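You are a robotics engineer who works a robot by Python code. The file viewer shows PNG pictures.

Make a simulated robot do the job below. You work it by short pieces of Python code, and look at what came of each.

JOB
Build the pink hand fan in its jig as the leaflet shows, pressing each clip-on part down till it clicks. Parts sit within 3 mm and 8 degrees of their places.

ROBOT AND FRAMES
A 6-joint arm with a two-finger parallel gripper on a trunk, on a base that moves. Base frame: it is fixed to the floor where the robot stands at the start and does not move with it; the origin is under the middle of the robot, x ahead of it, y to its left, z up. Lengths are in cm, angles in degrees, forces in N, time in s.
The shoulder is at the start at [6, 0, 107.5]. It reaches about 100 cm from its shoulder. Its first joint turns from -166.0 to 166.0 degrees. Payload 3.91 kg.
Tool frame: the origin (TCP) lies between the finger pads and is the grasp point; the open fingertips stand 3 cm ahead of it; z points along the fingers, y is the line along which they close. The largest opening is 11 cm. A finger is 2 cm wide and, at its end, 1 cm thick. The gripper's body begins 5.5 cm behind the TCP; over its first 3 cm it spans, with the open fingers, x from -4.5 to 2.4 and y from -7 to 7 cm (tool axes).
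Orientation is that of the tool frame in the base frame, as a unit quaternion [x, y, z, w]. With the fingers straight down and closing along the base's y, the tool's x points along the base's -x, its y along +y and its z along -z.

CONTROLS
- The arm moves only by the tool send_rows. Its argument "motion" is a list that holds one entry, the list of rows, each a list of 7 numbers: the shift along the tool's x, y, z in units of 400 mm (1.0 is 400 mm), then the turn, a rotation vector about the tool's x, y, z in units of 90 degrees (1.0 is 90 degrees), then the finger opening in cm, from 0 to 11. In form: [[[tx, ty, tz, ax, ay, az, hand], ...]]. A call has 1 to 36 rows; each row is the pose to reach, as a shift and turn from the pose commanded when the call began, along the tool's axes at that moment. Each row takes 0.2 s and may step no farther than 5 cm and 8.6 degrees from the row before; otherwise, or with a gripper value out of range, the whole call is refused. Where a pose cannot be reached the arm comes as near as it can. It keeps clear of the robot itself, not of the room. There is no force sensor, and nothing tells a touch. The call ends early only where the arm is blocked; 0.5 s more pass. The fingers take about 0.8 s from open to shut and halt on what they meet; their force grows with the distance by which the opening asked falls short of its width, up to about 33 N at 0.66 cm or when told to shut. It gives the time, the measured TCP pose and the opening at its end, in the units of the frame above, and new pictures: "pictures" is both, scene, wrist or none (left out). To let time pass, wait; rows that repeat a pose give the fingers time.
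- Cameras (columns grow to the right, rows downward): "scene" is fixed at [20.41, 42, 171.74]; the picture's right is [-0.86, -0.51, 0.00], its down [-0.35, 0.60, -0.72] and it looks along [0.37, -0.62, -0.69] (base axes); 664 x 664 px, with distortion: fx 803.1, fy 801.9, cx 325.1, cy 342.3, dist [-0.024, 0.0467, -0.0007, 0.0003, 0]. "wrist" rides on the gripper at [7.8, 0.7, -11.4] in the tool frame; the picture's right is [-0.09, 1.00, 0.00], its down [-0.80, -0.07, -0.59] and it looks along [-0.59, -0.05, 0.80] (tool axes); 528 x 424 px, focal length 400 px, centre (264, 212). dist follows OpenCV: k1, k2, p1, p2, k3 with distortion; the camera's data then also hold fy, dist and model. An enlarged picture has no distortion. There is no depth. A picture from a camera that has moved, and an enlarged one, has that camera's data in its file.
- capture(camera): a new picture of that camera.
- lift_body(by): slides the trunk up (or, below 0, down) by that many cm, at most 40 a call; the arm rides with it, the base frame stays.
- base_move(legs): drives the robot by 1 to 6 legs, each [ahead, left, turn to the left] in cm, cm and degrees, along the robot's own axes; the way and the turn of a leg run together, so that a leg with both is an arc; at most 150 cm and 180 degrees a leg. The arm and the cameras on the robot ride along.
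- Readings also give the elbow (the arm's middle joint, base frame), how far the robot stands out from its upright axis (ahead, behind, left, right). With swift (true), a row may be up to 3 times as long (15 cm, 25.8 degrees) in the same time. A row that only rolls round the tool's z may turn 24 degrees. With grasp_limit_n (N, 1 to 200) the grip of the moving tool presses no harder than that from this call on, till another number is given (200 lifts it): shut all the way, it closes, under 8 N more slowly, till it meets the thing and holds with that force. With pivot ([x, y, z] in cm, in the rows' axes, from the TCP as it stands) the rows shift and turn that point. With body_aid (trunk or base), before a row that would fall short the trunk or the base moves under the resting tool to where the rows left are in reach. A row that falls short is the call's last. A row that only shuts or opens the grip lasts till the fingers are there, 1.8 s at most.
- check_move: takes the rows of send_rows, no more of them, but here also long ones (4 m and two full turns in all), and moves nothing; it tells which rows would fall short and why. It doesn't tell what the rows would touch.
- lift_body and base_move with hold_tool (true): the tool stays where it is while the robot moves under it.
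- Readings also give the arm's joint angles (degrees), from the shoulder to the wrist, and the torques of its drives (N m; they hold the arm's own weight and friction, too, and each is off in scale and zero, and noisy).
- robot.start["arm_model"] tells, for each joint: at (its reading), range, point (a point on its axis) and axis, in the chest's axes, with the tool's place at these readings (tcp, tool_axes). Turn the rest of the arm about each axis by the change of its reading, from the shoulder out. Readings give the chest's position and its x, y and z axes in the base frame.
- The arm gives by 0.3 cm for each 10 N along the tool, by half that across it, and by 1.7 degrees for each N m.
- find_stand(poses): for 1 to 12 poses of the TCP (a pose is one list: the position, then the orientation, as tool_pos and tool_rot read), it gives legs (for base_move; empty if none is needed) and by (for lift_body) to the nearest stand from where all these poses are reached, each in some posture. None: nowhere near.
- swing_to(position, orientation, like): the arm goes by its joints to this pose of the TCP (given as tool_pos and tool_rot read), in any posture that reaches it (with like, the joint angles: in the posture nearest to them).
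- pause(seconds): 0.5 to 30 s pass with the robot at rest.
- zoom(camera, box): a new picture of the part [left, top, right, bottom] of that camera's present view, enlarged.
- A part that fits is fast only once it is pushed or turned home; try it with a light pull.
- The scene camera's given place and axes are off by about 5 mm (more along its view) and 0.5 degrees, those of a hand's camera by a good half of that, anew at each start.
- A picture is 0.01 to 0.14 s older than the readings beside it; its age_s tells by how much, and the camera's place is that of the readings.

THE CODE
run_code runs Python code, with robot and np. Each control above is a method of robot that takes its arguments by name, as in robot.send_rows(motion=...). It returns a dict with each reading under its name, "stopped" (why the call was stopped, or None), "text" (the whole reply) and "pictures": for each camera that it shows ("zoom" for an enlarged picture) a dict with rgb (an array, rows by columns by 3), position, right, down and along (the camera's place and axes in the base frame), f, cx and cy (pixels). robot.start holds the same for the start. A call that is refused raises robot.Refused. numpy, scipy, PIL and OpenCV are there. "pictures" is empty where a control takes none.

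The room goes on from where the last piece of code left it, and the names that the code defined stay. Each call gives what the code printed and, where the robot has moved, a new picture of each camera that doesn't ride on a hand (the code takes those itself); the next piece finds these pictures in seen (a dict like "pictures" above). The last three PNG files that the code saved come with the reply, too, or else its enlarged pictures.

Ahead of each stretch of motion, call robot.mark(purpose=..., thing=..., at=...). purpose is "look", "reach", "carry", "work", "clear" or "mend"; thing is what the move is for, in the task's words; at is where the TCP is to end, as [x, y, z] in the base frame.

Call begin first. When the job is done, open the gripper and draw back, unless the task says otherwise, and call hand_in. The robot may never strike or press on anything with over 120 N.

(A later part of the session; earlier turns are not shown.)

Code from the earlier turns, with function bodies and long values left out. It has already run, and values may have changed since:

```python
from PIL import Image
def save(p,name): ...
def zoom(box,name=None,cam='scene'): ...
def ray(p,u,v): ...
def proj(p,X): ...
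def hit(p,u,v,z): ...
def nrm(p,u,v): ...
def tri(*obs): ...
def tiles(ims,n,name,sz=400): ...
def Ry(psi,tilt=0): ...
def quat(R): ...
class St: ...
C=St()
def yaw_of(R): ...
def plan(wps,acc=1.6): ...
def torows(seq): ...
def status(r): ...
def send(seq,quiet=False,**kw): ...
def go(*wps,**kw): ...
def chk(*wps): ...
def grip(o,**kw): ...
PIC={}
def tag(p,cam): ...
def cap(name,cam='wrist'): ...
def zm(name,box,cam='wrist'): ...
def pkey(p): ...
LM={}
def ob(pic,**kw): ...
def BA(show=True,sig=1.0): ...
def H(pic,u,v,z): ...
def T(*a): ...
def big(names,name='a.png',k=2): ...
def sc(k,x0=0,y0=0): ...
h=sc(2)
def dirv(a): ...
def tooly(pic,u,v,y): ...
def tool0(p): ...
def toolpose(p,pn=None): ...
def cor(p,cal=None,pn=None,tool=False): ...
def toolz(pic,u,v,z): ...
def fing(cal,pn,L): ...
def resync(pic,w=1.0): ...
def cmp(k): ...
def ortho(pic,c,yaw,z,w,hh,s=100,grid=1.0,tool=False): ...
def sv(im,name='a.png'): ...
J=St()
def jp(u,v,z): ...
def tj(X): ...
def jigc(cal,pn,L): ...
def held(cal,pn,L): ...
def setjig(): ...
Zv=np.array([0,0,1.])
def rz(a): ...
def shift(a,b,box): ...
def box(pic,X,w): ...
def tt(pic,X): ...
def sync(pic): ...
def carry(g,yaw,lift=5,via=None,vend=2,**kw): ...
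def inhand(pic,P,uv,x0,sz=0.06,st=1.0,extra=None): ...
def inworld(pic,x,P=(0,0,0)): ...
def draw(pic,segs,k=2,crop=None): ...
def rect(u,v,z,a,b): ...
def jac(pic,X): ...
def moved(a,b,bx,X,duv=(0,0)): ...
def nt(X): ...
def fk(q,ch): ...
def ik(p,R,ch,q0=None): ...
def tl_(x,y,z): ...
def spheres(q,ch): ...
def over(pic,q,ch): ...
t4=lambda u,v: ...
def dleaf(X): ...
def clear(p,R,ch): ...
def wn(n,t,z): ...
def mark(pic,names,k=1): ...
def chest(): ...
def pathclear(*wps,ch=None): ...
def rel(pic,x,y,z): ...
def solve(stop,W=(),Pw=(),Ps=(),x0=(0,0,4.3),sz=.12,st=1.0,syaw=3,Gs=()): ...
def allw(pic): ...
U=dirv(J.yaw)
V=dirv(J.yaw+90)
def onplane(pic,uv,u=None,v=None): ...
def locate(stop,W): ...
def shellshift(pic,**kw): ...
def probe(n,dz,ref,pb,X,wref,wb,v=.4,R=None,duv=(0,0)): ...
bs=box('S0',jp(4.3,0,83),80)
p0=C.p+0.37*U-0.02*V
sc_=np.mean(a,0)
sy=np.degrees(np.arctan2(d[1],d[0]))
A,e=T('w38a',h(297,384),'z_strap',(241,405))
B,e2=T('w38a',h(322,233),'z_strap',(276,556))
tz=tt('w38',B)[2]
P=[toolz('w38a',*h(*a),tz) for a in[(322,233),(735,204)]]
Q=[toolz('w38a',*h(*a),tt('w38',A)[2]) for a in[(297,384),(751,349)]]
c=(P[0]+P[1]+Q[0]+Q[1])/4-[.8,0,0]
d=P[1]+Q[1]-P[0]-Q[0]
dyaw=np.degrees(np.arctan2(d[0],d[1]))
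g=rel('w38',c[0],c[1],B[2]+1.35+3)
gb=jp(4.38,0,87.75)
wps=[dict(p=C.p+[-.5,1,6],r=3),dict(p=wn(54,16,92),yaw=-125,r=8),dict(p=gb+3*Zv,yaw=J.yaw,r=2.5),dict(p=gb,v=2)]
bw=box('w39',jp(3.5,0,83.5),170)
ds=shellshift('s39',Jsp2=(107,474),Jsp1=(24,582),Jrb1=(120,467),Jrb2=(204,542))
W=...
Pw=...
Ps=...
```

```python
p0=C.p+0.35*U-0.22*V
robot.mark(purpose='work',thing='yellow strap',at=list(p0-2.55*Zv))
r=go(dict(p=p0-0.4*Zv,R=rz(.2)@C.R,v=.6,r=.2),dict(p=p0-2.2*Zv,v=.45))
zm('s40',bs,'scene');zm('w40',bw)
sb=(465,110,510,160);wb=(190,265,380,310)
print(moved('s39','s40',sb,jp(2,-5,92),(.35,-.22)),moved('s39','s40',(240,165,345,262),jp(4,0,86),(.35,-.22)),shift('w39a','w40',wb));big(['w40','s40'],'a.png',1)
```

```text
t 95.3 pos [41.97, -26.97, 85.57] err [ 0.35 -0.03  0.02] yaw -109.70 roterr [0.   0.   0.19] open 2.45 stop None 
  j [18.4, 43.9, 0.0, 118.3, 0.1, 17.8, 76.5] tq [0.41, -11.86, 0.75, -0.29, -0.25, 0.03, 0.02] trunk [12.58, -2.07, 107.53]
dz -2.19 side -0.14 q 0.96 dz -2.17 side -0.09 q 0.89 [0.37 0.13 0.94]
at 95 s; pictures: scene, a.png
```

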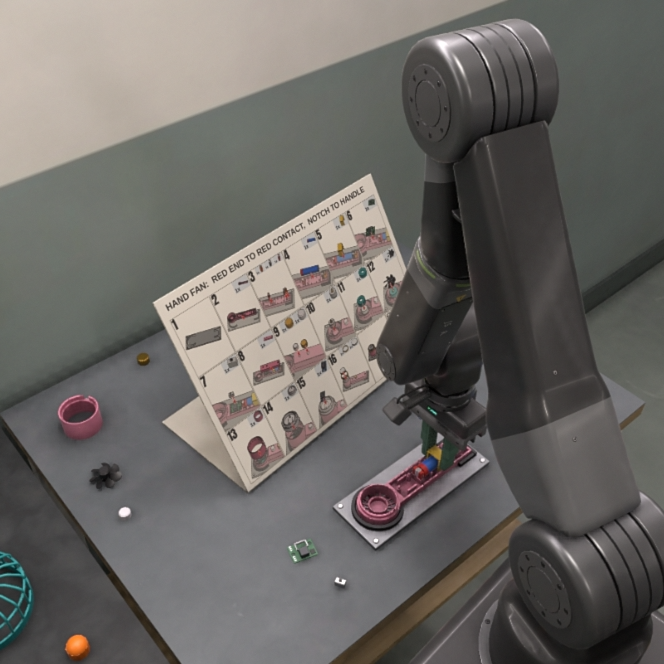

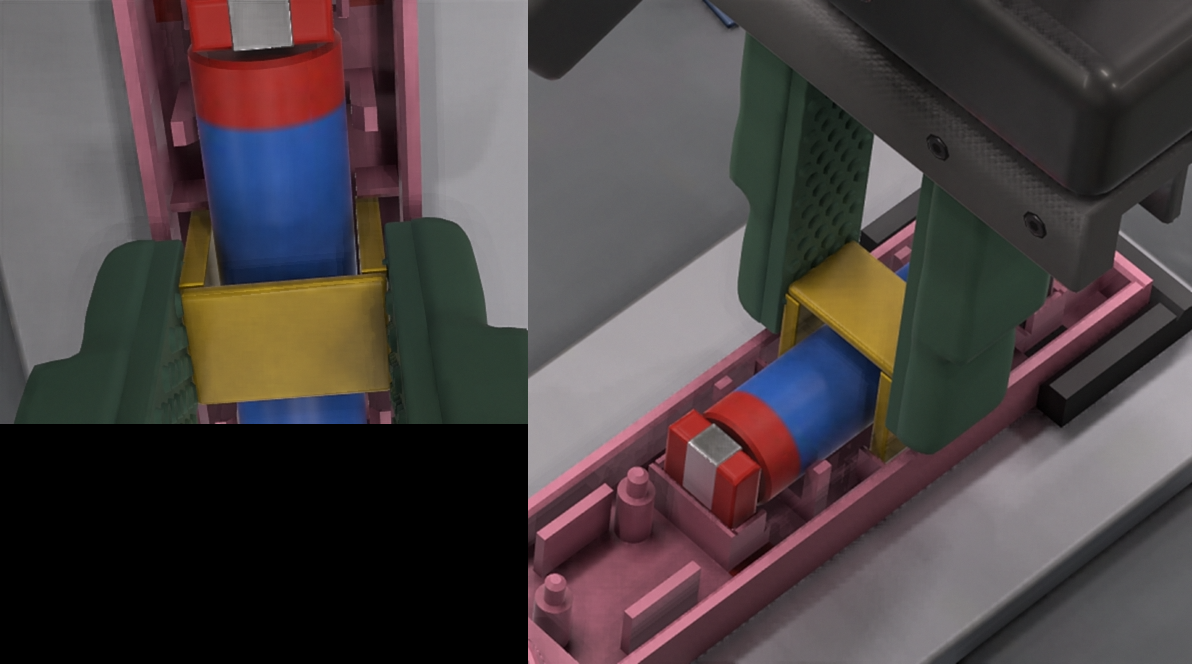

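```python
p0=p0-0.06*U
pb=(258,245,370,335);X=jp(4,0,83.7)
for i,dz in enumerate((-2.6,-2.9,-3.25)): probe('41'+'abc'[i],dz,'s40',pb,X,'w40',wb)
probe('42',-2.25,'s41c',(255,262,368,350),X,'w41c',wb)
print('shell',moved('s41c','s42',(85,460,135,545),jp(-.3,.7,82)),moved('s41c','s42',(5,570,50,640),jp(-2.9,0,82)),moved('s41c','s42',(580,250,625,300),jp(9.7,-1.5,82)))
big(['w42','s42'],'a.png',1)
```

```text
cmd -2.60 dz -0.28 side 0.08 q 0.94 in hand [-0.58  0.26  0.98] z 85.26 tq -11.32 0.24 None
cmd -2.90 dz -0.33 side 0.06 q 0.94 in hand [-0.37  0.19  0.98] z 85.26 tq -8.48 1.46 None
cmd -3.25 dz -0.33 side 0.06 q 0.94 in hand [-0.33  0.19  0.98] z 85.25 tq -6.04 2.49 None
cmd -2.25 dz 0.24 side 0.02 q 0.99 in hand [ 0.2  -0.02  1.  ] z 85.5 tq -12.51 1.27 None
shell dz 0.22 side 0.01 q 0.98 dz 0.22 side 0.01 q 0.99 dz 0.23 side 0.01 q 0.88
at 98 s; pictures: scene, a.png
```

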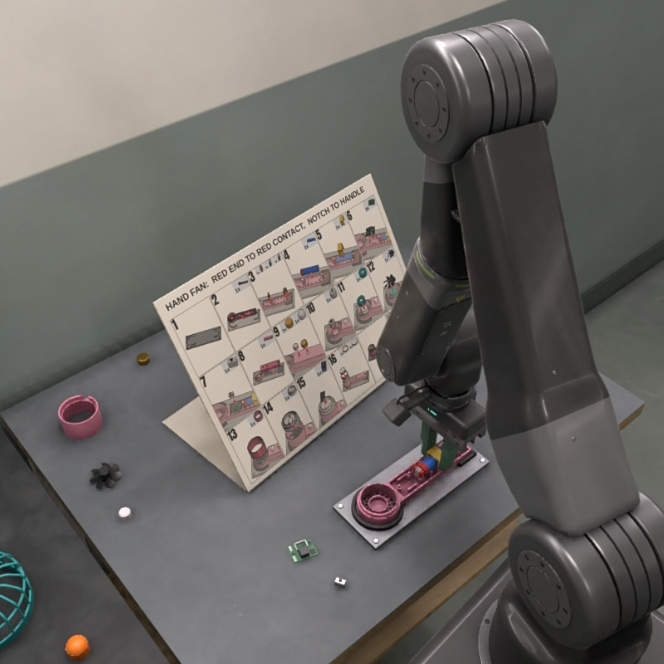

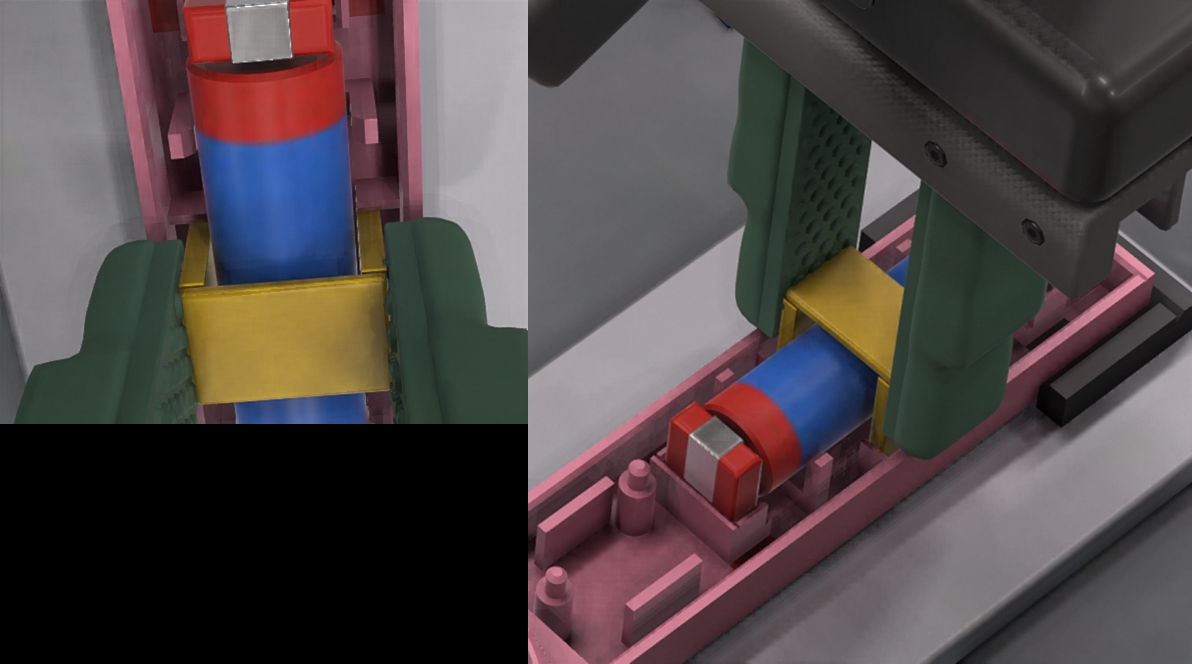

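```python
robot.mark(purpose='clear',thing='yellow strap',at=list(p0+3*Zv))
go(dict(p=p0-2.55*Zv,v=.5),quiet=True);grip(3.4,quiet=True)
d=LM['ph1']-LM['ph2'];py=np.degrees(np.arctan2(d[1],d[0]))-14.9;print(py,LM['ph1'],LM['ph2'])
def pcbf(X): d=np.array(X)-LM['ph2'];return np.round([d@dirv(py),d@dirv(py+90),d[2]],2)
cube=[T('w2p',a,'z_pcb',t4(*b)) for a,b in[((296,150),(191,242)),((179,133),(258,217)),((190,236),(228,163)),((308,247),(157,185))]]
print([(pcbf(c[0]),c[1]) for c in cube]);cc=np.mean([c[0] for c in cube],0)
robot.mark(purpose='reach',thing='circuit board',at=[cc[0],cc[1],83.6])
wps=[dict(p=p0+3.5*Zv,r=2,v=3),dict(p=[cc[0],cc[1],90],yaw=py,o=3,r=3),dict(p=[cc[0],cc[1],86.8],v=2)]
pathclear(*wps);r=go(*wps);cap('w43');zm('w43a',box('w43',cc-.5*Zv,132));big(['w43a'],'a.png');big(['z_pcb'],'b.png',1);zm('s43',box('S0',jp(3.5,0,82),100),'scene');big(['s43'],'c.png',1)
```

```text
-125.98498706636329 [51.36294138 -7.43944265 79.84201088] [52.33860437 -4.90897894 79.86947564]
[(array([ 0.99, -0.69,  0.21]), [0.04, 0.04]), (array([ 1.9 , -0.99,  0.69]), [0.04, 0.04]), (array([ 1.75, -0.19,  1.15]), [0.04, 0.04]), (array([0.82, 0.14, 0.67]), [0.0, 0.0])]
rows 11 leaflet (np.float64(10.4), 'row', 10, 'link', np.float64(6.0)) wall 41.7 ikerr 0.00 qmin [-23.  34. 119.  -0.  18.  77.] qmax [ 19.  43. 122.  -0.  27. 134.]
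t 102.9 pos [51.34, -5.79, 86.9] err [ 0.15 -0.03  0.1 ] yaw -126.10 roterr [-0.1  -0.05 -0.12] open 3.04 stop None 
  j [-22.5, 41.6, 0.0, 118.7, -0.5, 19.5, 134.3] tq [-0.08, -11.38, 0.13, -0.82, -0.49, -0.04, -0.04] trunk [12.5, -2.07, 107.55]
at 103 s; pictures: scene, a.png, b.png, c.png
```

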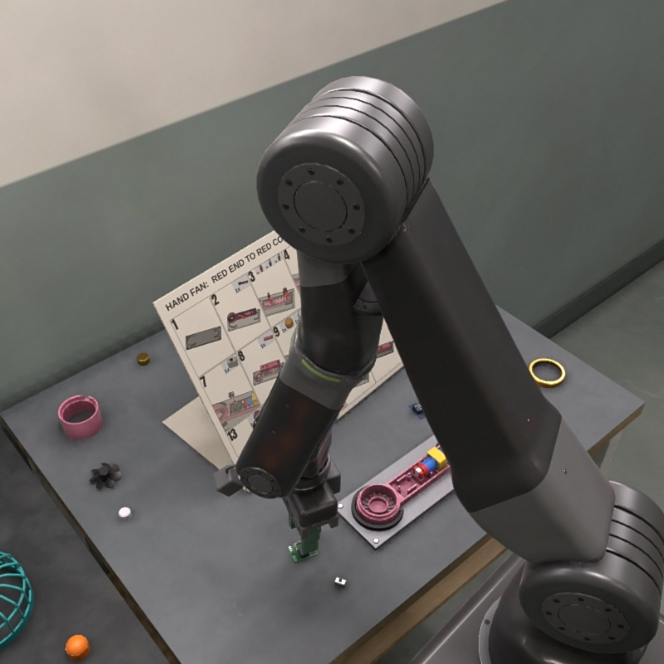

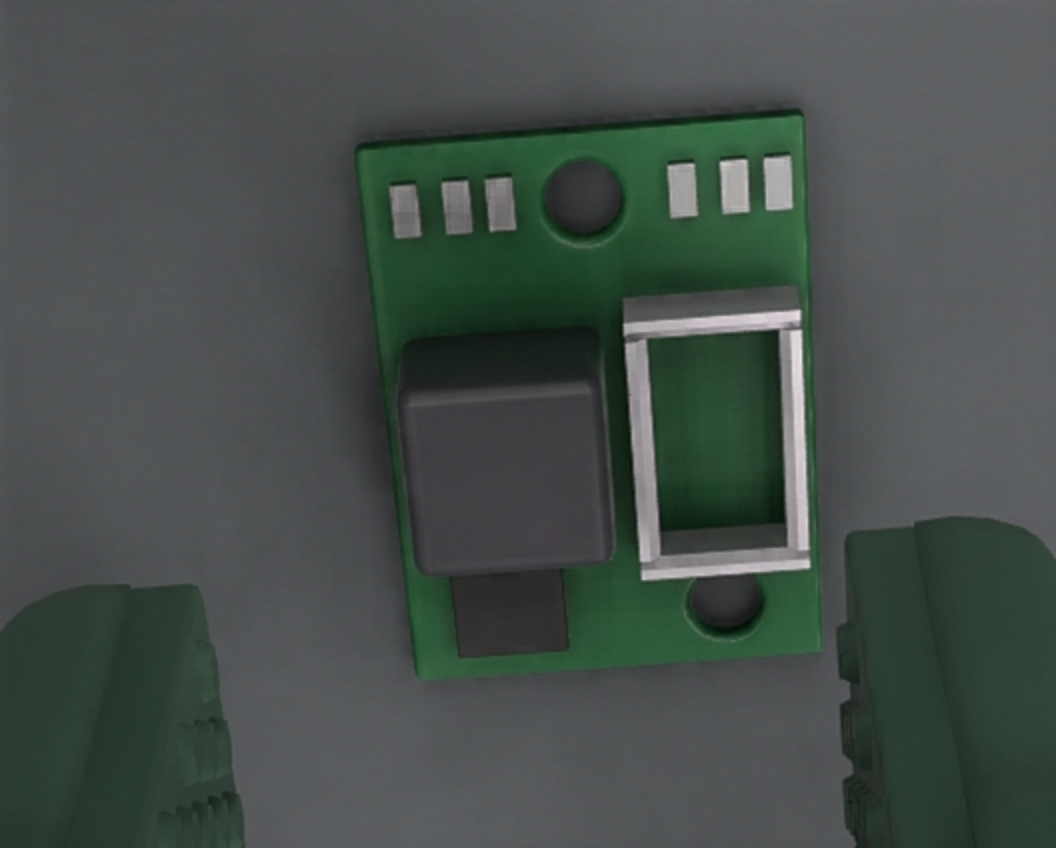

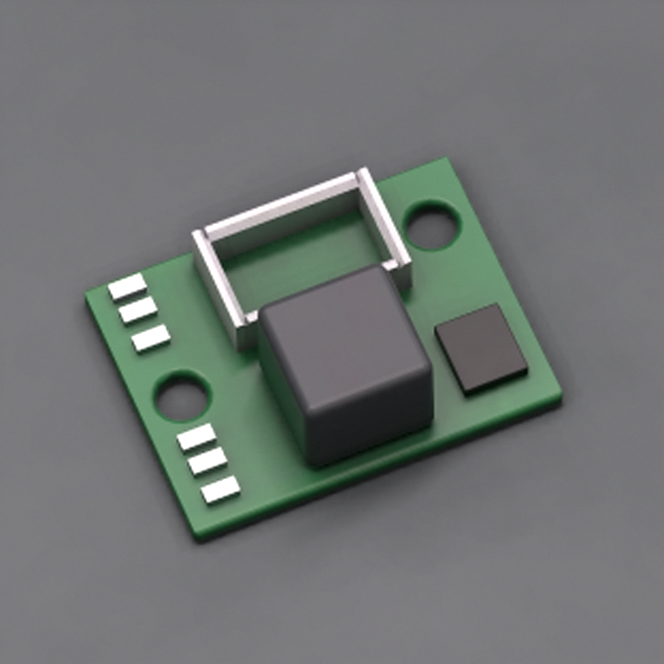

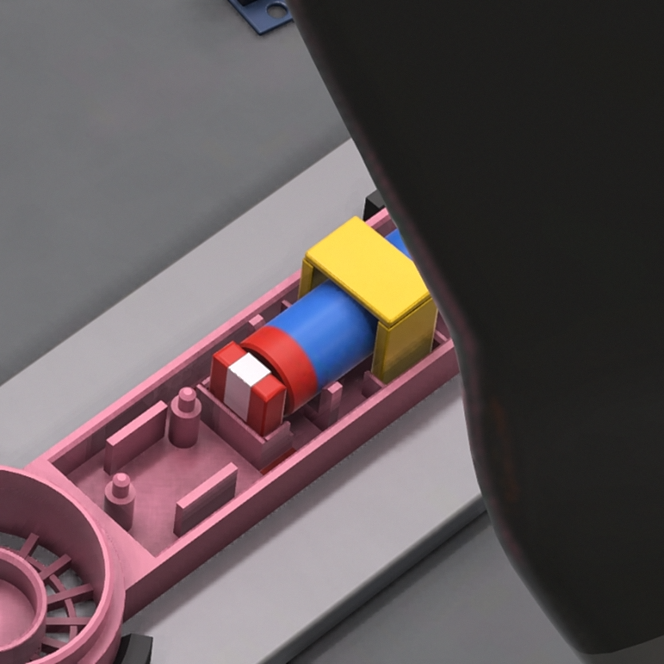

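```python
PP={'h2':((584,202),(183,396)),'h1':((724,601),(432,224)),'b1':((355,150),(197,537)),'b2':((805,112),(85,293)),'b3':((821,653),(446,157)),'b4':((419,681),(564,396)),'f1':((624,324),(235,328)),'f2':((801,311),(193,232)),'f3':((809,568),(365,168)),'f4':((641,580),(411,262)),'q1':((403,404),(309,414)),'q2':((601,390),(258,310)),'q3':((611,561),(378,266)),'q4':((420,573),(431,364))}
locate('w43',[('w43a','ph2',h(584,202)),('w43a','ph1',h(724,601))])
for k,(a,b) in PP.items(): X,e=T('w43a',h(*a),'z_pcb',b);print(k,tt('w43',X),X[2],e)
```

```text
pose corr [ 0.07  0.03 -0.    0.01 -0.02  0.04] res [-1.0, -0.3, 1.3, 0.1]
h2 [1.245 0.352 7.061] 79.83 [0.0, 0.0]
h1 [-1.343  1.013  7.034] 79.86 [0.01, 0.01]
b1 [ 1.654 -0.937  7.077] 79.81 [0.01, 0.01]
b2 [1.627 1.657 7.125] 79.77 [0.01, 0.01]
b3 [-1.743  1.601  7.046] 79.85 [0.01, 0.01]
b4 [-1.734 -0.967  7.058] 79.83 [0.01, 0.01]
f1 [0.672 0.535 6.622] 80.27 [0.0, 0.0]
f2 [0.64  1.561 6.655] 80.24 [0.0, 0.0]
f3 [-0.96   1.539  6.636] 80.26 [0.01, 0.01]
f4 [-0.956  0.509  6.622] 80.27 [0.0, 0.0]
q1 [ 0.503 -0.764  6.138] 80.75 [0.02, 0.02]
q2 [0.49  0.372 6.181] 80.71 [0.03, 0.03]
q3 [-0.594  0.345  6.192] 80.7 [0.02, 0.02]
q4 [-0.583 -0.776  6.118] 80.77 [0.02, 0.02]
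at 103 s; pictures: none, as the robot has not moved
```

```python
sync('w43');g=rel('w43',-0.045,-0.205,C.p[2]-3.6)
go(dict(p=g,R=rz(-.7)@C.R,o=2.2,v=1.5),quiet=True);r=grip(0.4)
gb=jp(-2.93+1.29+.03,-0.557,86.55)
robot.mark(purpose='carry',thing='circuit board',at=list(gb-0.95*Zv))
r=carry(gb,J.yaw,lift=6)
cap('w44');bw=box('w44',jp(-2.1,0,82.6),150);zm('w44a',bw);bs=box('S0',jp(-1.8,0,83),52);zm('s44',bs,'scene');big(['w44a'],'a.png');big(['s44'],'b.png',1)
```

```text
t 105.5 pos [51.11, -5.73, 83.53] err [-0.01 -0.09  0.24] yaw -126.41 roterr [-0.2  -0.36  0.28] open 1.08 stop None 
  j [-22.7, 47.6, 0.0, 118.9, -1.3, 13.0, 135.6] tq [0.5, -10.74, 0.7, 0.89, 0.02, 0.1, -0.11] trunk [12.47, -2.06, 107.55]
t 107.9 pos [43.39, -21.01, 86.58] err [-0.09 -0.14  0.03] yaw -109.79 roterr [ 0.04 -0.25  0.3 ] open 1.09 stop None 
  j [7.4, 41.5, 0.0, 122.7, 0.0, 15.6, 87.6] tq [0.2, -11.59, 0.3, -0.03, -0.14, 0.03, -0.03] trunk [12.45, -2.11, 107.49]
at 108 s; pictures: scene, a.png, b.png
```

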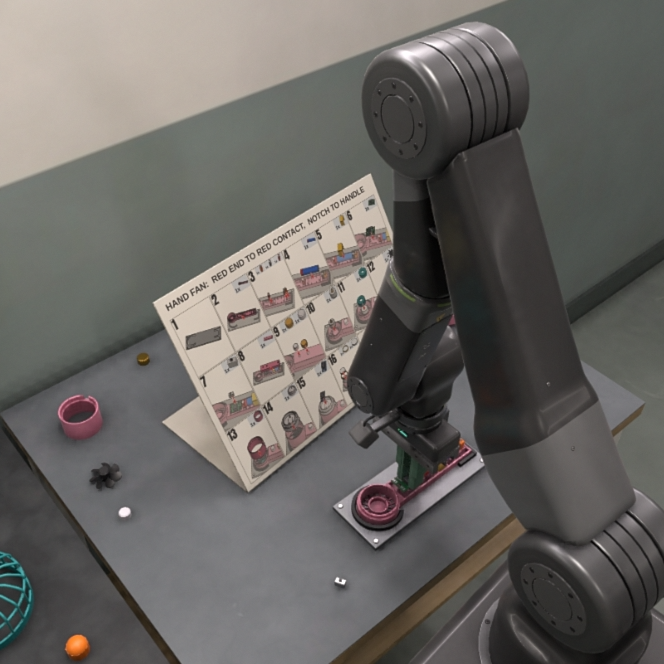

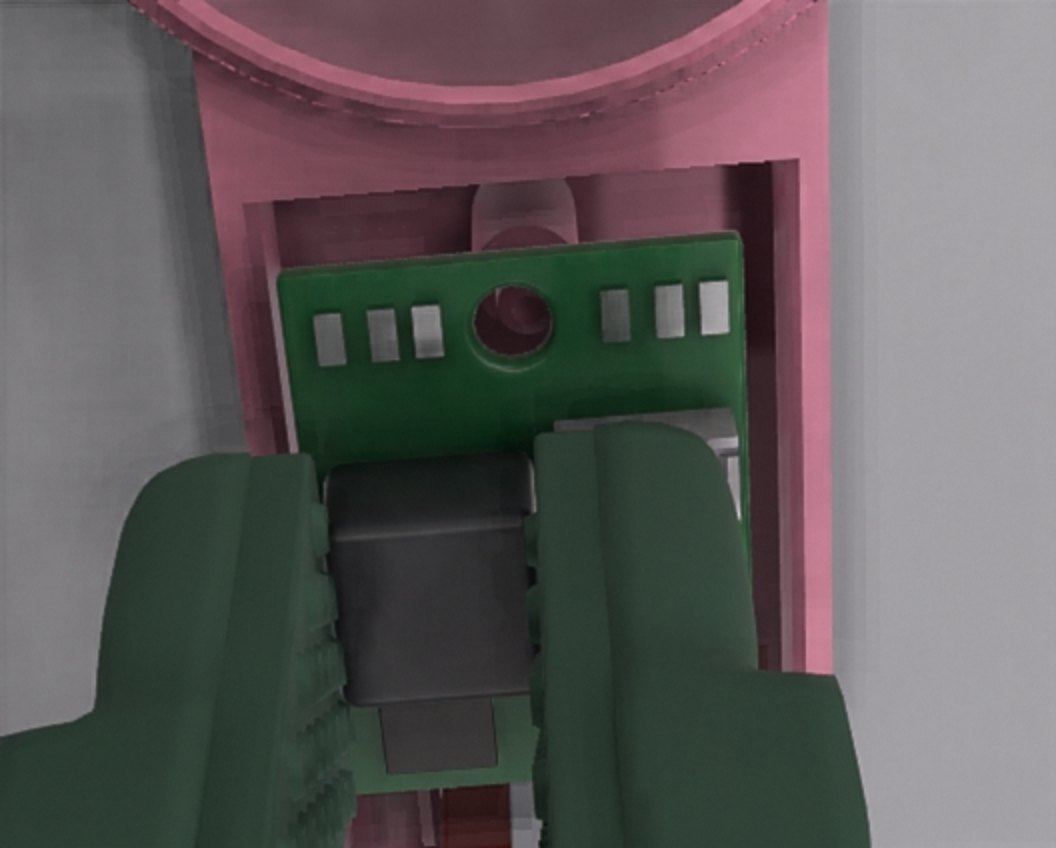

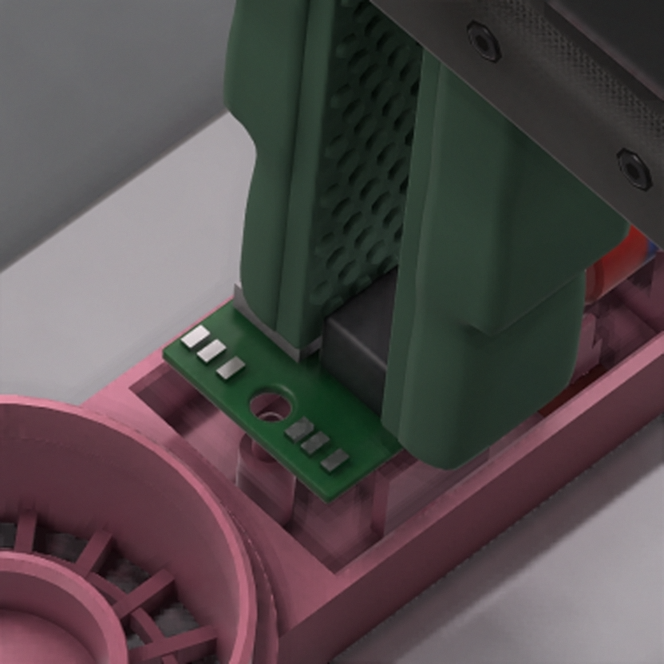

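```python
ds=shellshift('s43',Jsp2=(187,393),Jsp1=(122,479),Jc1=(48,460),Jc2=(156,557));ds2=shellshift('s44',Jc1=(128,388),Jc2=(337,574))
W=[('w44a',LM[n]+ds,h(*uv)) for n,uv in[('Jc2',(243,204)),('Jc1',(799,158)),('Jsp1',(527,313))]]
Pw=[('w44a',P,h(*uv)) for P,uv in[((0,0,0),(512,327)),((.4,-1.29,0),(277,273)),((.4,1.29,0),(741,235)),((-.59,1.21,-.43),(738,437))]]
Ps=[('s44',P,uv) for P,uv in[((0,0,0),(270,404)),((.4,1.29,0),(162,351)),((.4,-1.29,0),(328,497))]]
x=solve('w44',W,Pw,Ps,x0=(1.29,.557,3.45),st=.7)
print('h1',tj(inworld('w44',x,(-2.595,.69,0))),'posts',tj(LM['Jsp1']+ds),tj(LM['Jsp2']+ds))
```

```text
shell shift [ 0.089 -0.019] [[-0.04, -0.05], [-0.07, -0.06], [-0.04, -0.07], [-0.04, -0.13]]
shell shift [0.098 0.007] [[-0.02, -0.06], [-0.03, -0.13]]
pose corr [-0.01  0.09 -0.    0.02  0.02 -0.02] in hand [ 1.36  0.55  3.52  0.43 -0.14  0.14] 
res [-0.0, -0.7, -1.2, 1.3, 0.6, -1.5, 0.4, -1.3, -1.5, 0.8, 0.6, 0.4, 0.5, 0.3, 0.4, 0.3, -0.7, -0.6, -0.0, 1.4]
tool [-1.61 -0.67 86.49] part [-2.98 -0.12 82.97] part yaw-jig 0.07 up axis (u,v) deg [-0.   0.2]
h1 [-0.39  0.58 82.97] posts [-2.840e+00 -3.000e-02  8.244e+01] [-0.25  0.66 82.44]
at 108 s; pictures: none, as the robot has not moved
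```

```python
p0=C.p+0.14*U+0.085*V
robot.mark(purpose='work',thing='circuit board',at=list(p0-.9*Zv))
r=go(dict(p=p0-0.2*Zv,v=.3,r=.08),dict(p=p0-0.85*Zv,v=.3))
zm('s45',bs,'scene');zm('w45',bw)
pb=(172,318,250,385);wb=(150,145,230,190);X=jp(-3,.8,82.5)
print(moved('s44','s45',pb,X,(.14,.085)),shift('w44a','w45',wb));big(['w45','s45'],'a.png',1)
```

```text
t 108.9 pos [43.53, -21.16, 85.66] err [ 0.02 -0.13 -0.04] yaw -109.79 roterr [ 0.07 -0.09  0.3 ] open 1.09 stop None 
  j [7.7, 43.1, 0.0, 122.3, 0.1, 14.4, 87.3] tq [1.16, -11.37, -0.07, -0.38, -0.07, -0.11, -0.1] trunk [12.46, -2.12, 107.49]
dz -0.74 side 0.06 q 0.90 [-0.05 -0.02  0.95]
at 109 s; pictures: scene, a.png
```

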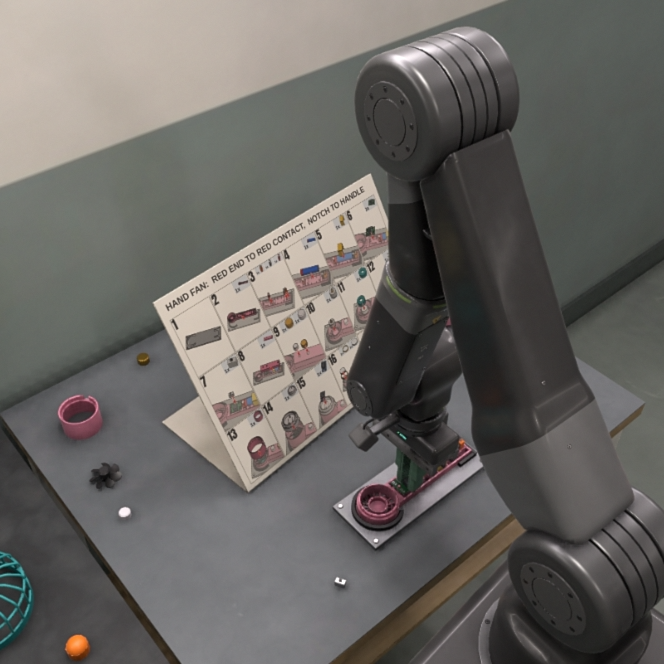

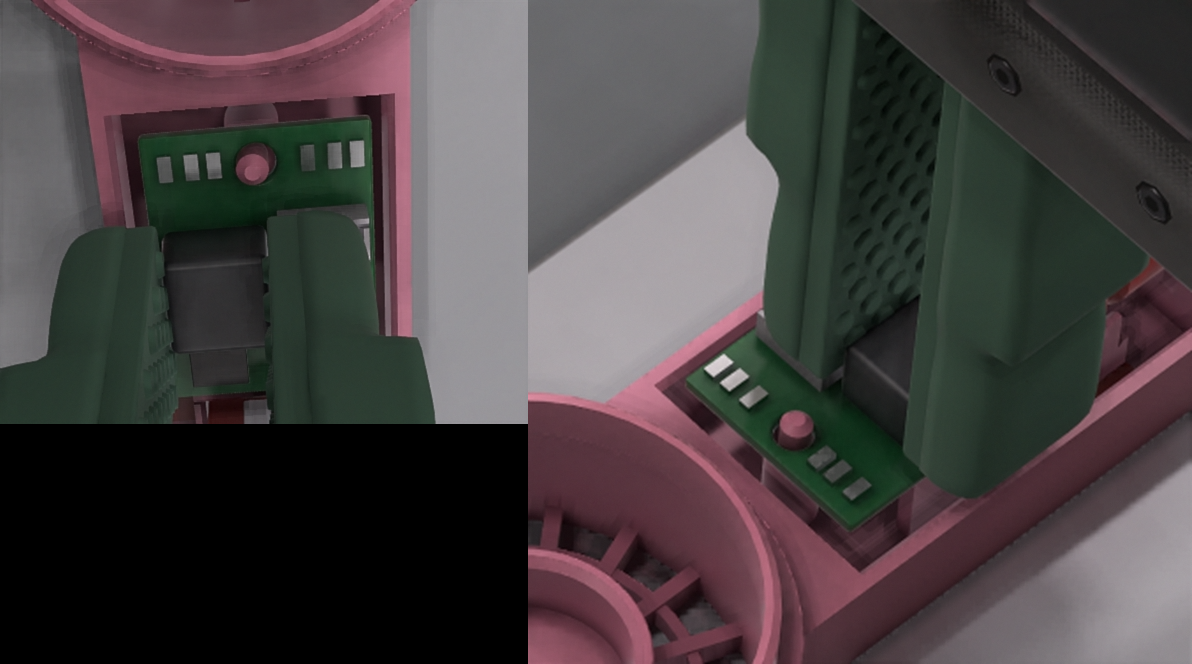

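```python
pb=(170,348,245,415)
probe('46',-1.7,'s45',pb,X,'w45',wb)
probe('47',-0.72,'s46',(168,358,245,425),X,'w46',wb)
print('shell',moved('s46','s47',(20,540,140,640),jp(-5.5,0,82)))
tiles([PIC[k]['rgb'] for k in('w46','s46','w47','s47')],4,'a.png',450)
```

```text
cmd -1.70 dz -0.02 side 0.01 q 0.99 in hand [0.16 0.07 0.96] z 85.61 tq -4.43 1.08 None
cmd -0.72 dz 0.10 side 0.02 q 0.99 in hand [-0.01  0.02  0.96] z 85.76 tq -11.27 0.1 None
shell dz -0.01 side 0.00 q 0.99
at 111 s; pictures: scene, a.png
```

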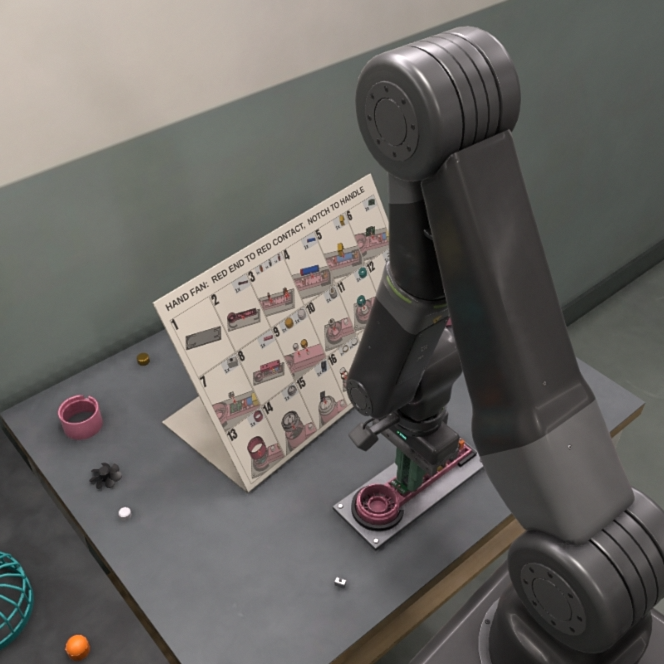

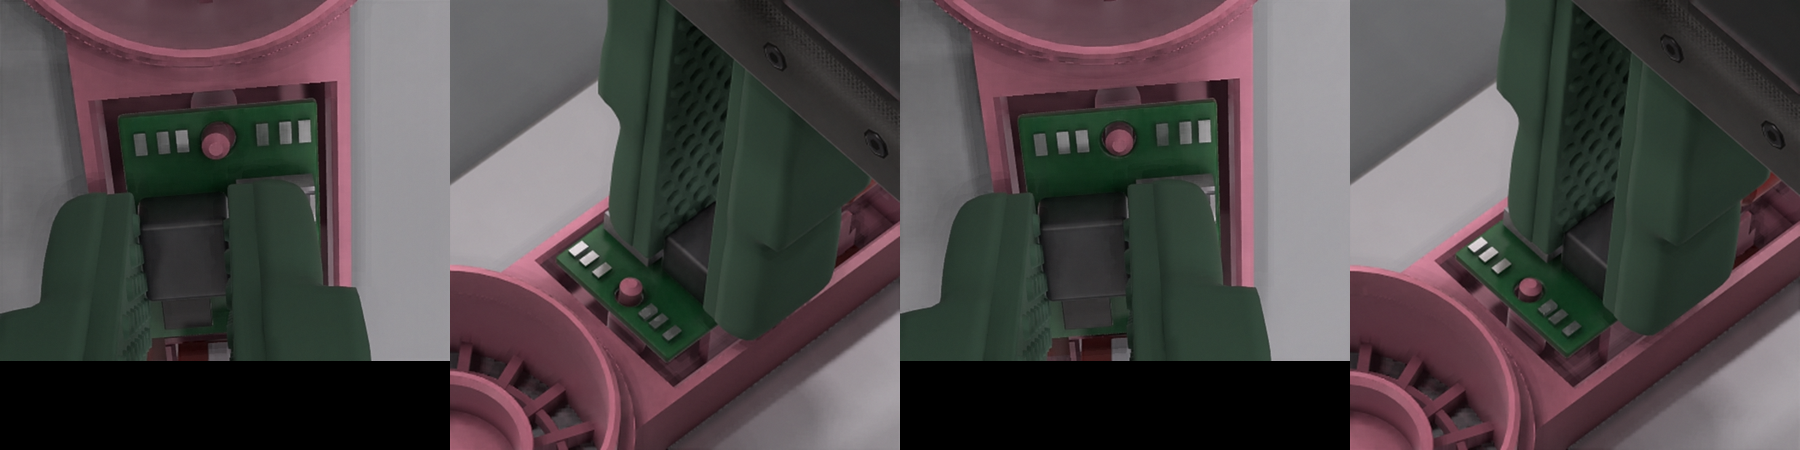

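```python
big(['w46'],'a.png',2);big(['s46'],'b.png',2)
Image.fromarray(PIC['s29z']['rgb'][290:640,0:350]).resize((700,700),Image.BICUBIC).save('c.png')
```

```text
at 111 s; pictures: a.png, b.png, c.png
```

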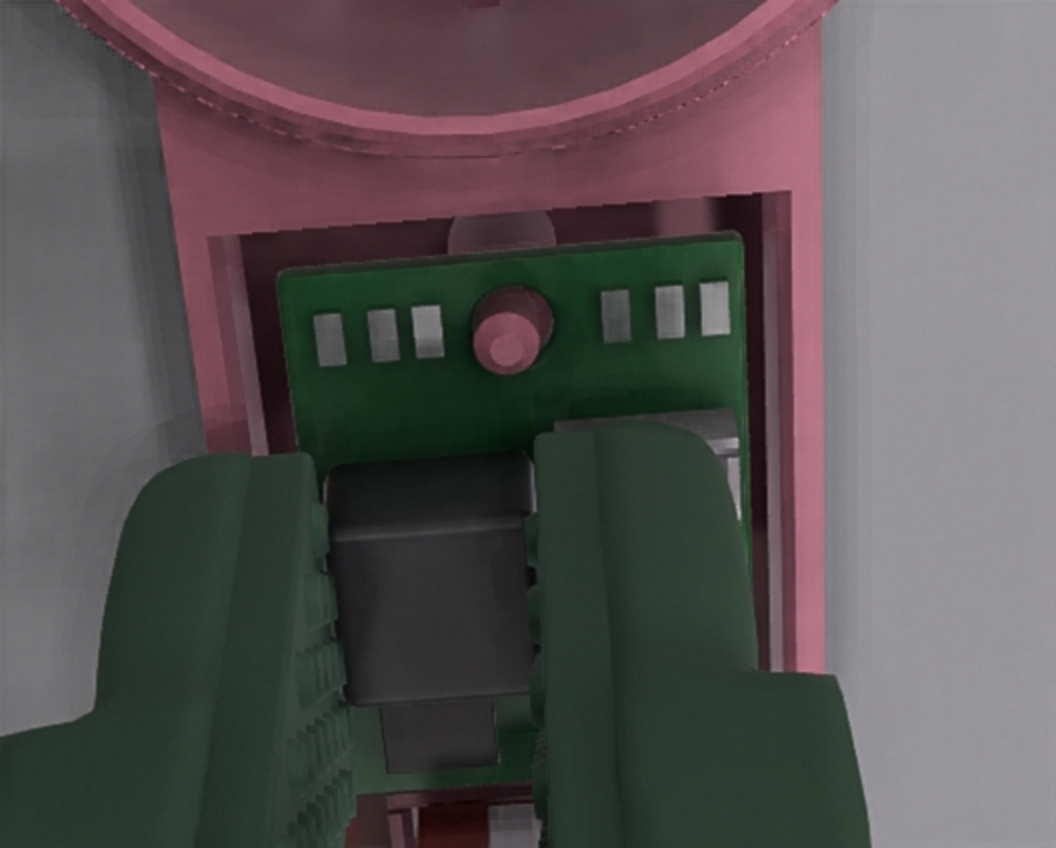

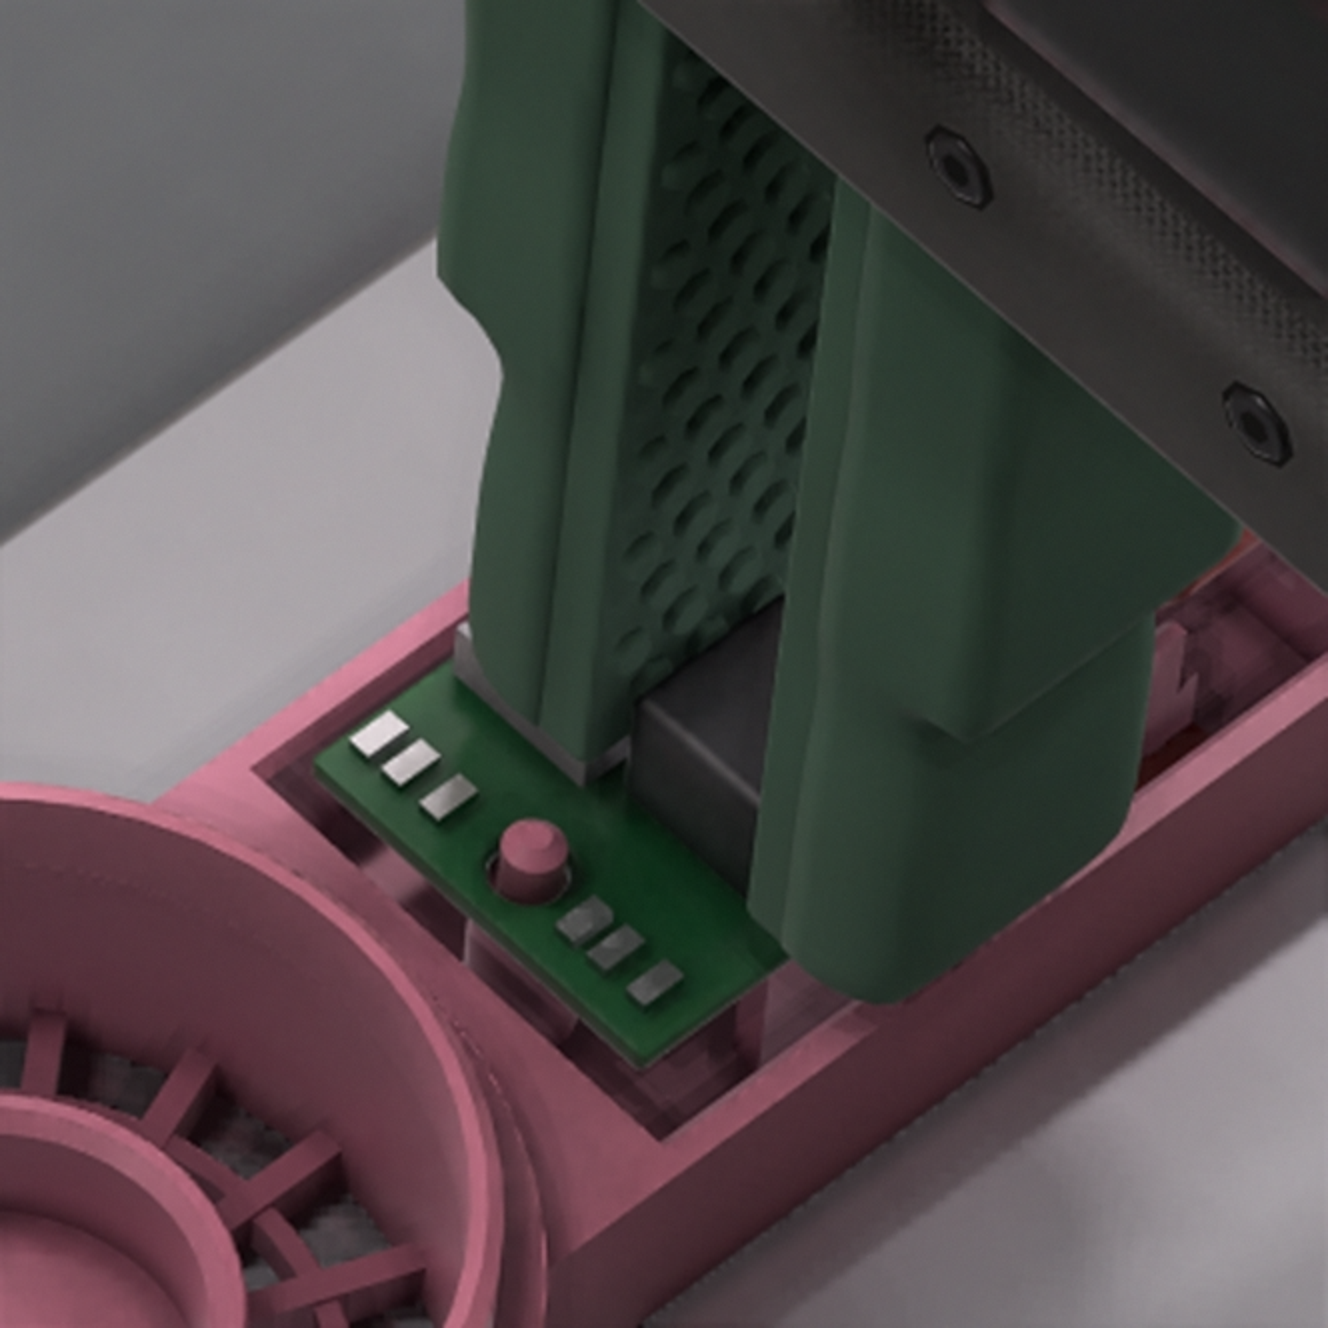

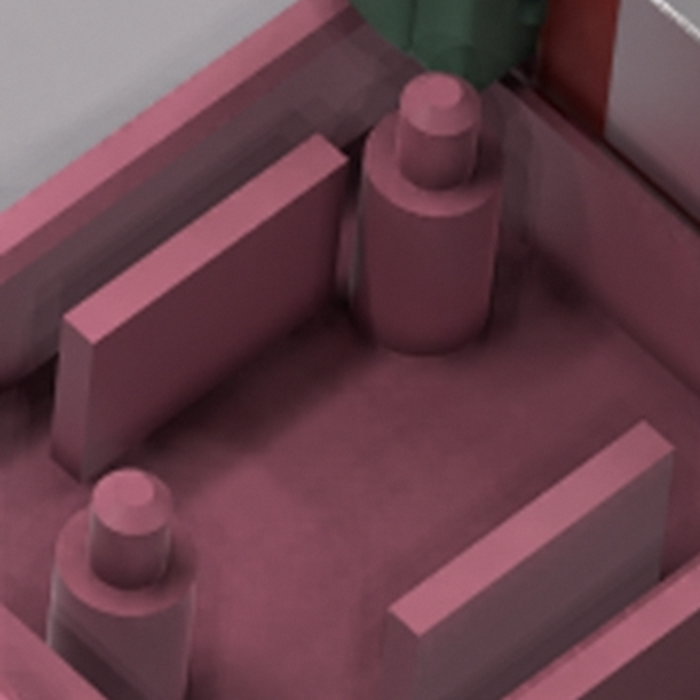

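```python
robot.mark(purpose='clear',thing='circuit board',at=list(p0+3*Zv))
go(dict(p=p0-0.92*Zv,v=.4),quiet=True);grip(1.9,quiet=True)
a=[H('z_switch',*t4(*uv),80.65) for uv in[(170,163),(256,195),(240,234),(151,203)]];print(a);sw=np.mean(a,0);d=a[0]+a[3]-a[1]-a[2];swy=np.degrees(np.arctan2(d[1],d[0]));print(sw,swy,np.linalg.norm(d)/2)
robot.mark(purpose='reach',thing='switch',at=[sw[0],sw[1],83.4])
g=sw+0.47*dirv(swy-90)
wps=[dict(p=p0+3.5*Zv,r=2,v=3),dict(p=[g[0],g[1],89.5],yaw=swy-90,o=2.8,r=2),dict(p=[g[0],g[1],86.3],v=2)]
pathclear(*wps);r=go(*wps);cap('w48');zm('w48a',box('w48',sw,88));big(['w48','w48a'],'a.png',1);big(['z_switch'],'b.png',1);zm('s48',bs,'scene');big(['s48'],'c.png',1)
```

```text
[array([45.53, -4.44, 80.65]), array([44.27, -4.6 , 80.65]), array([44.17, -3.98, 80.65]), array([45.45, -3.78, 80.65])]
[44.855 -4.2   80.65 ] 8.066931729793081 1.2826924806827233
rows 9 leaflet (np.float64(13.7), 'row', 0, 'link', np.float64(5.0)) wall 43.7 ikerr 0.00 qmin [-27.  34. 122.  -0.  10.  88.] qmax [  7.  42. 129.  -0.  21.  94.]
t 115.8 pos [44.9, -4.54, 86.34] err [-0.02  0.13  0.04] yaw -81.89 roterr [-0.32 -0.02  0.05] open 2.78 stop None 
  j [-27.1, 41.2, 0.0, 129.5, -1.8, 9.1, 96.0] tq [-0.22, -9.89, 0.08, 0.26, -0.23, 0.01, 0.02] trunk [12.39, -2.0, 107.52]
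at 116 s; pictures: scene, a.png, b.png, c.png
```

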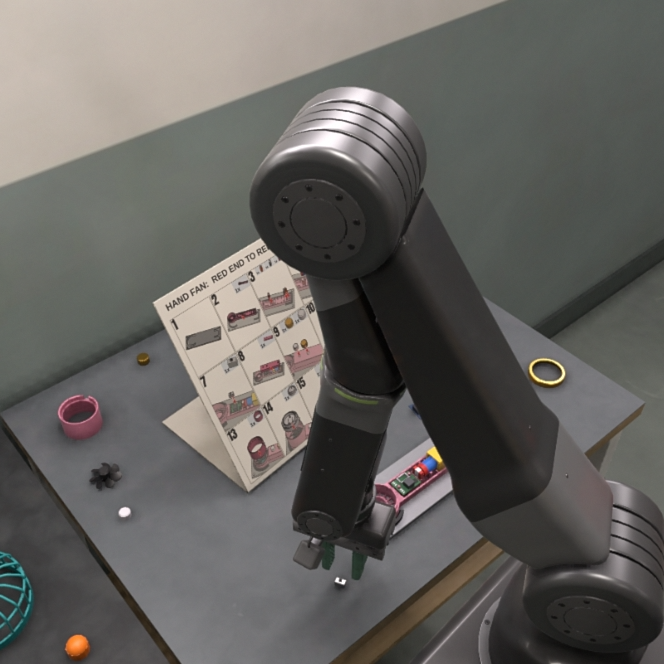

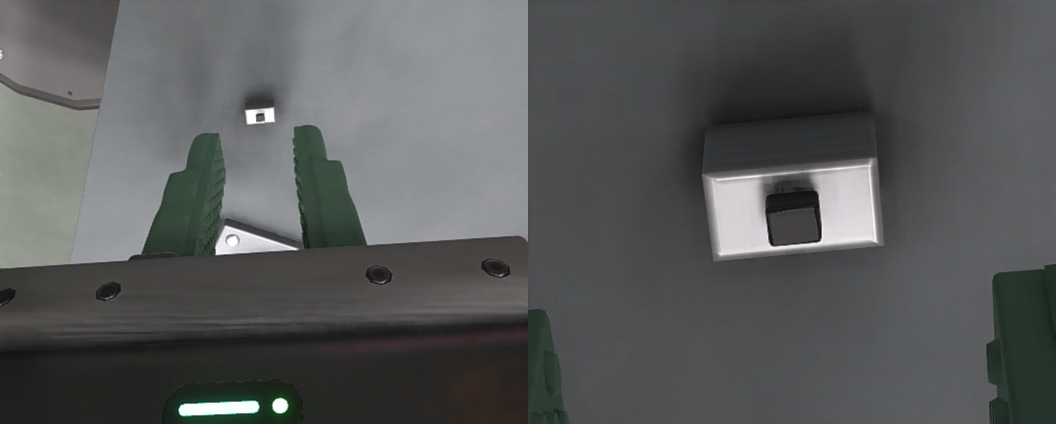

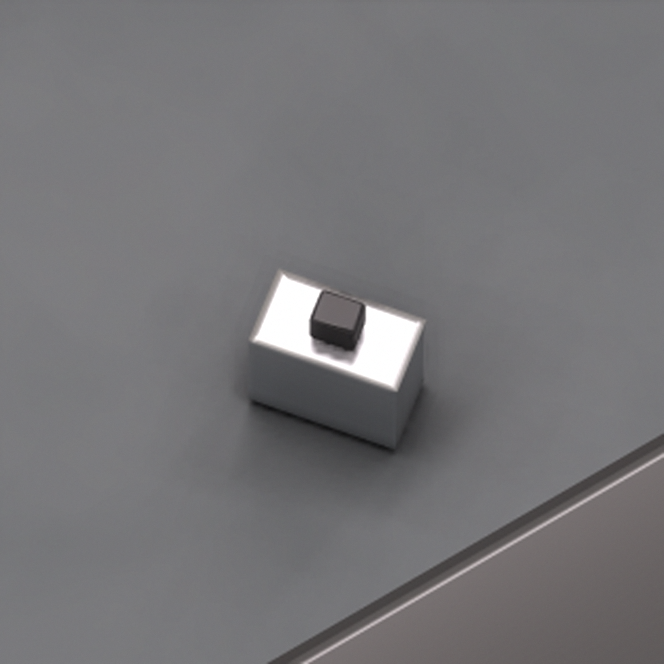

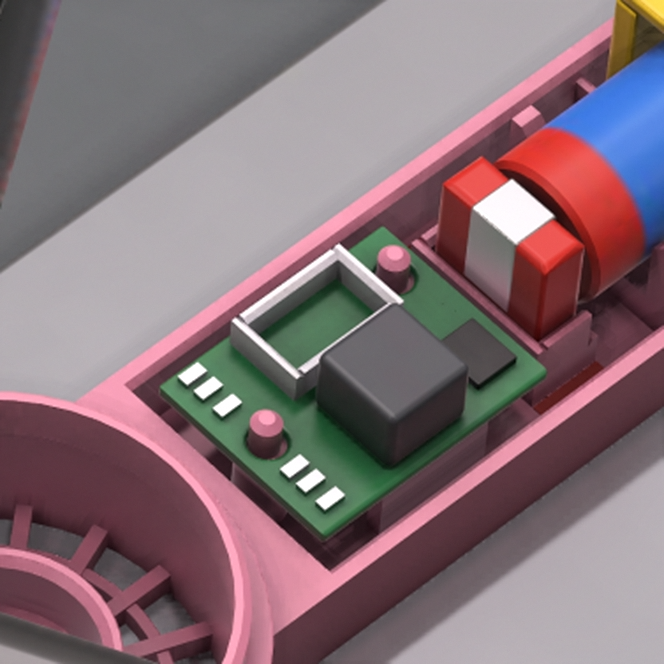

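```python
S=[T('w48a',a,'z_switch',b) for a,b in[((174,175),(399,391)),((350,161),(249,341)),((356,246),(280,269)),((185,261),(426,320)),((178,127),(394,448)),((346,112),(251,400))]]
for X,e in S: print(X,tt('w48',X),e)
zm('w48j',[190,200,322,306]);big(['w48j'],'a.png',1)
print(shellshift('s48',Jsp2=(393,252),Jsp1=(265,417),Jc1=(128,388),Jc2=(337,574)))
FR=[H('s48',*uv,82.13+.43) for uv in[(231,321),(339,244),(403,299),(297,378)]];print([tj(f) for f in FR],tj(np.mean(FR,0)))
print([tj(H('s48',*uv,82.13)) for uv in[(160,389),(384,226),(548,367),(325,534)]])
```

```text
[44.13 -3.9  80.75] [ 0.722 -0.547  5.552] [0.0, 0.0]
[45.44 -3.75 80.67] [0.687 0.771 5.633] [0.01, 0.01]
[45.53 -4.4  80.73] [0.03  0.769 5.576] [0.0, 0.0]
[44.24 -4.56 80.8 ] [ 0.053 -0.531  5.505] [0.0, 0.0]
[44.13 -3.85 79.94] [ 0.775 -0.54   6.362] [0.0, 0.0]
[45.43 -3.74 79.73] [0.702 0.762 6.573] [0.0, 0.0]
shell shift [0.096 0.042] [[0.04, -0.12], [0.04, -0.11], [-0.02, -0.06], [-0.03, -0.13]]
[ 0.0061804  -0.10488599  0.00087709]
[array([-2.31,  1.17, 82.56]), array([-0.69,  1.16, 82.56]), array([-0.68,  0.18, 82.56]), array([-2.29,  0.16, 82.56])] [-1.49  0.67 82.56]
[array([-3.28,  1.22, 82.13]), array([ 0.11,  1.24, 82.13]), array([ 0.14, -1.27, 82.13]), array([-3.25, -1.3 , 82.13])]
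at 116 s; pictures: a.png
```

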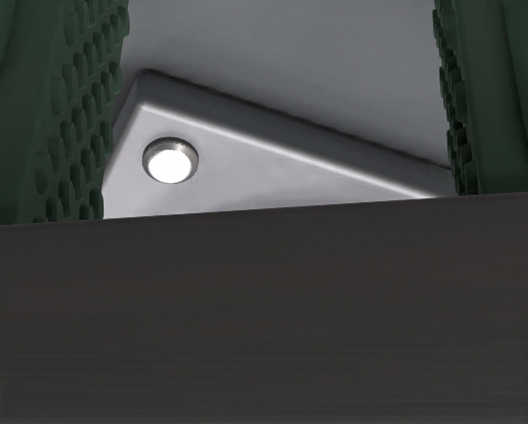

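```python
locate('w48',[('w48j','jA',(170,166))]);tz=toolpose('w48')[0][2]-79.82
B=[toolz('w48a',*a,tz) for a in[(178,127),(346,112)]];print(tz,B)
for hh in(.8,.9,1.0): print(hh,[toolz('w48a',*a,tz-hh).tolist() for a in[(174,175),(350,161),(356,246),(185,261)]])
print([H('z_switch',*a,79.82) for a in[(394,448),(251,400)]],[[H('z_switch',*a,79.82+hh).tolist() for a in[(399,391),(249,341)]] for hh in(.9,1.0)])
```

```text
pose corr [ 0.    0.01 -0.01  0.01 -0.    0.  ] res [0.0, -0.0]
6.4754249678175455 [array([ 0.729, -0.548,  6.475]), array([0.737, 0.758, 6.475])]
0.8 [[0.669, -0.555, 5.675], [0.666, 0.767, 5.675], [-0.015, 0.766, 5.675], [-0.025, -0.549, 5.675]]
0.9 [[0.71, -0.546, 5.575], [0.707, 0.768, 5.575], [0.03, 0.766, 5.575], [0.019, -0.541, 5.575]]
1.0 [[0.75, -0.538, 5.475], [0.747, 0.769, 5.475], [0.075, 0.767, 5.475], [0.064, -0.532, 5.475]]
[array([44.16, -3.91, 79.82]), array([45.4 , -3.7 , 79.82])] [[[44.14, -3.93, 80.72], [45.43, -3.71, 80.72]], [[44.11, -3.88, 80.82], [45.4, -3.66, 80.82]]]
at 116 s; pictures: none, as the robot has not moved
```

```python
sync('w48');g=rel('w48',0.39-0.5,0.112,C.p[2]-2.93)
r=robot.lift_body(by=-2.2);C.last=r;C.p=C.p-2.2*Zv;status(r)
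r=go(dict(p=g,o=2.2,v=.8),quiet=True);r=grip(0.5)
cap('w49');zm('w49a',[205,100,315,188])
gb=jp(-1.49,0.67+0.5,86.85)
robot.mark(purpose='carry',thing='switch',at=list(jp(-1.49,1.17,85.7)))
r=carry(gb,J.yaw+90,lift=6)
cap('w50');bw=[170,50,350,194];zm('w50a',bw);zm('s50',bs,'scene');big(['w50a'],'a.png');big(['s50'],'b.png',1)
```

```text
t 116.7 pos [44.71, -4.55, 84.09] err [-0.06 -0.05 -0.01] yaw -81.89 roterr [-0.24 -0.1   0.05] open 2.78 stop None 
  j [-26.9, 41.2, 0.0, 129.4, -1.7, 9.2, 95.7] tq [0.96, -10.09, 0.16, 0.59, -0.21, -0.07, 0.11] trunk [12.37, -2.08, 105.38]
t 118.4 pos [44.94, -4.76, 83.31] err [ 0.05 -0.16 -0.06] yaw -81.89 roterr [-0.25  0.06  0.05] open 1.18 stop None 
  j [-26.7, 43.1, 0.0, 129.1, -2.1, 7.7, 95.9] tq [0.37, -10.55, 0.49, 0.65, -0.09, -0.03, -0.05] trunk [12.38, -2.08, 105.39]
t 122.1 pos [45.13, -21.67, 86.79] err [ 0.07 -0.09 -0.06] yaw -20.28 roterr [ 0.21 -0.15 -0.19] open 1.18 stop None 
  j [7.4, 37.6, 0.0, 119.4, 0.6, 23.0, -2.6] tq [0.81, -10.27, 0.63, -0.82, -0.27, 0.03, 0.0] trunk [12.52, -2.24, 105.41]
at 122 s; pictures: scene, a.png, b.png
```

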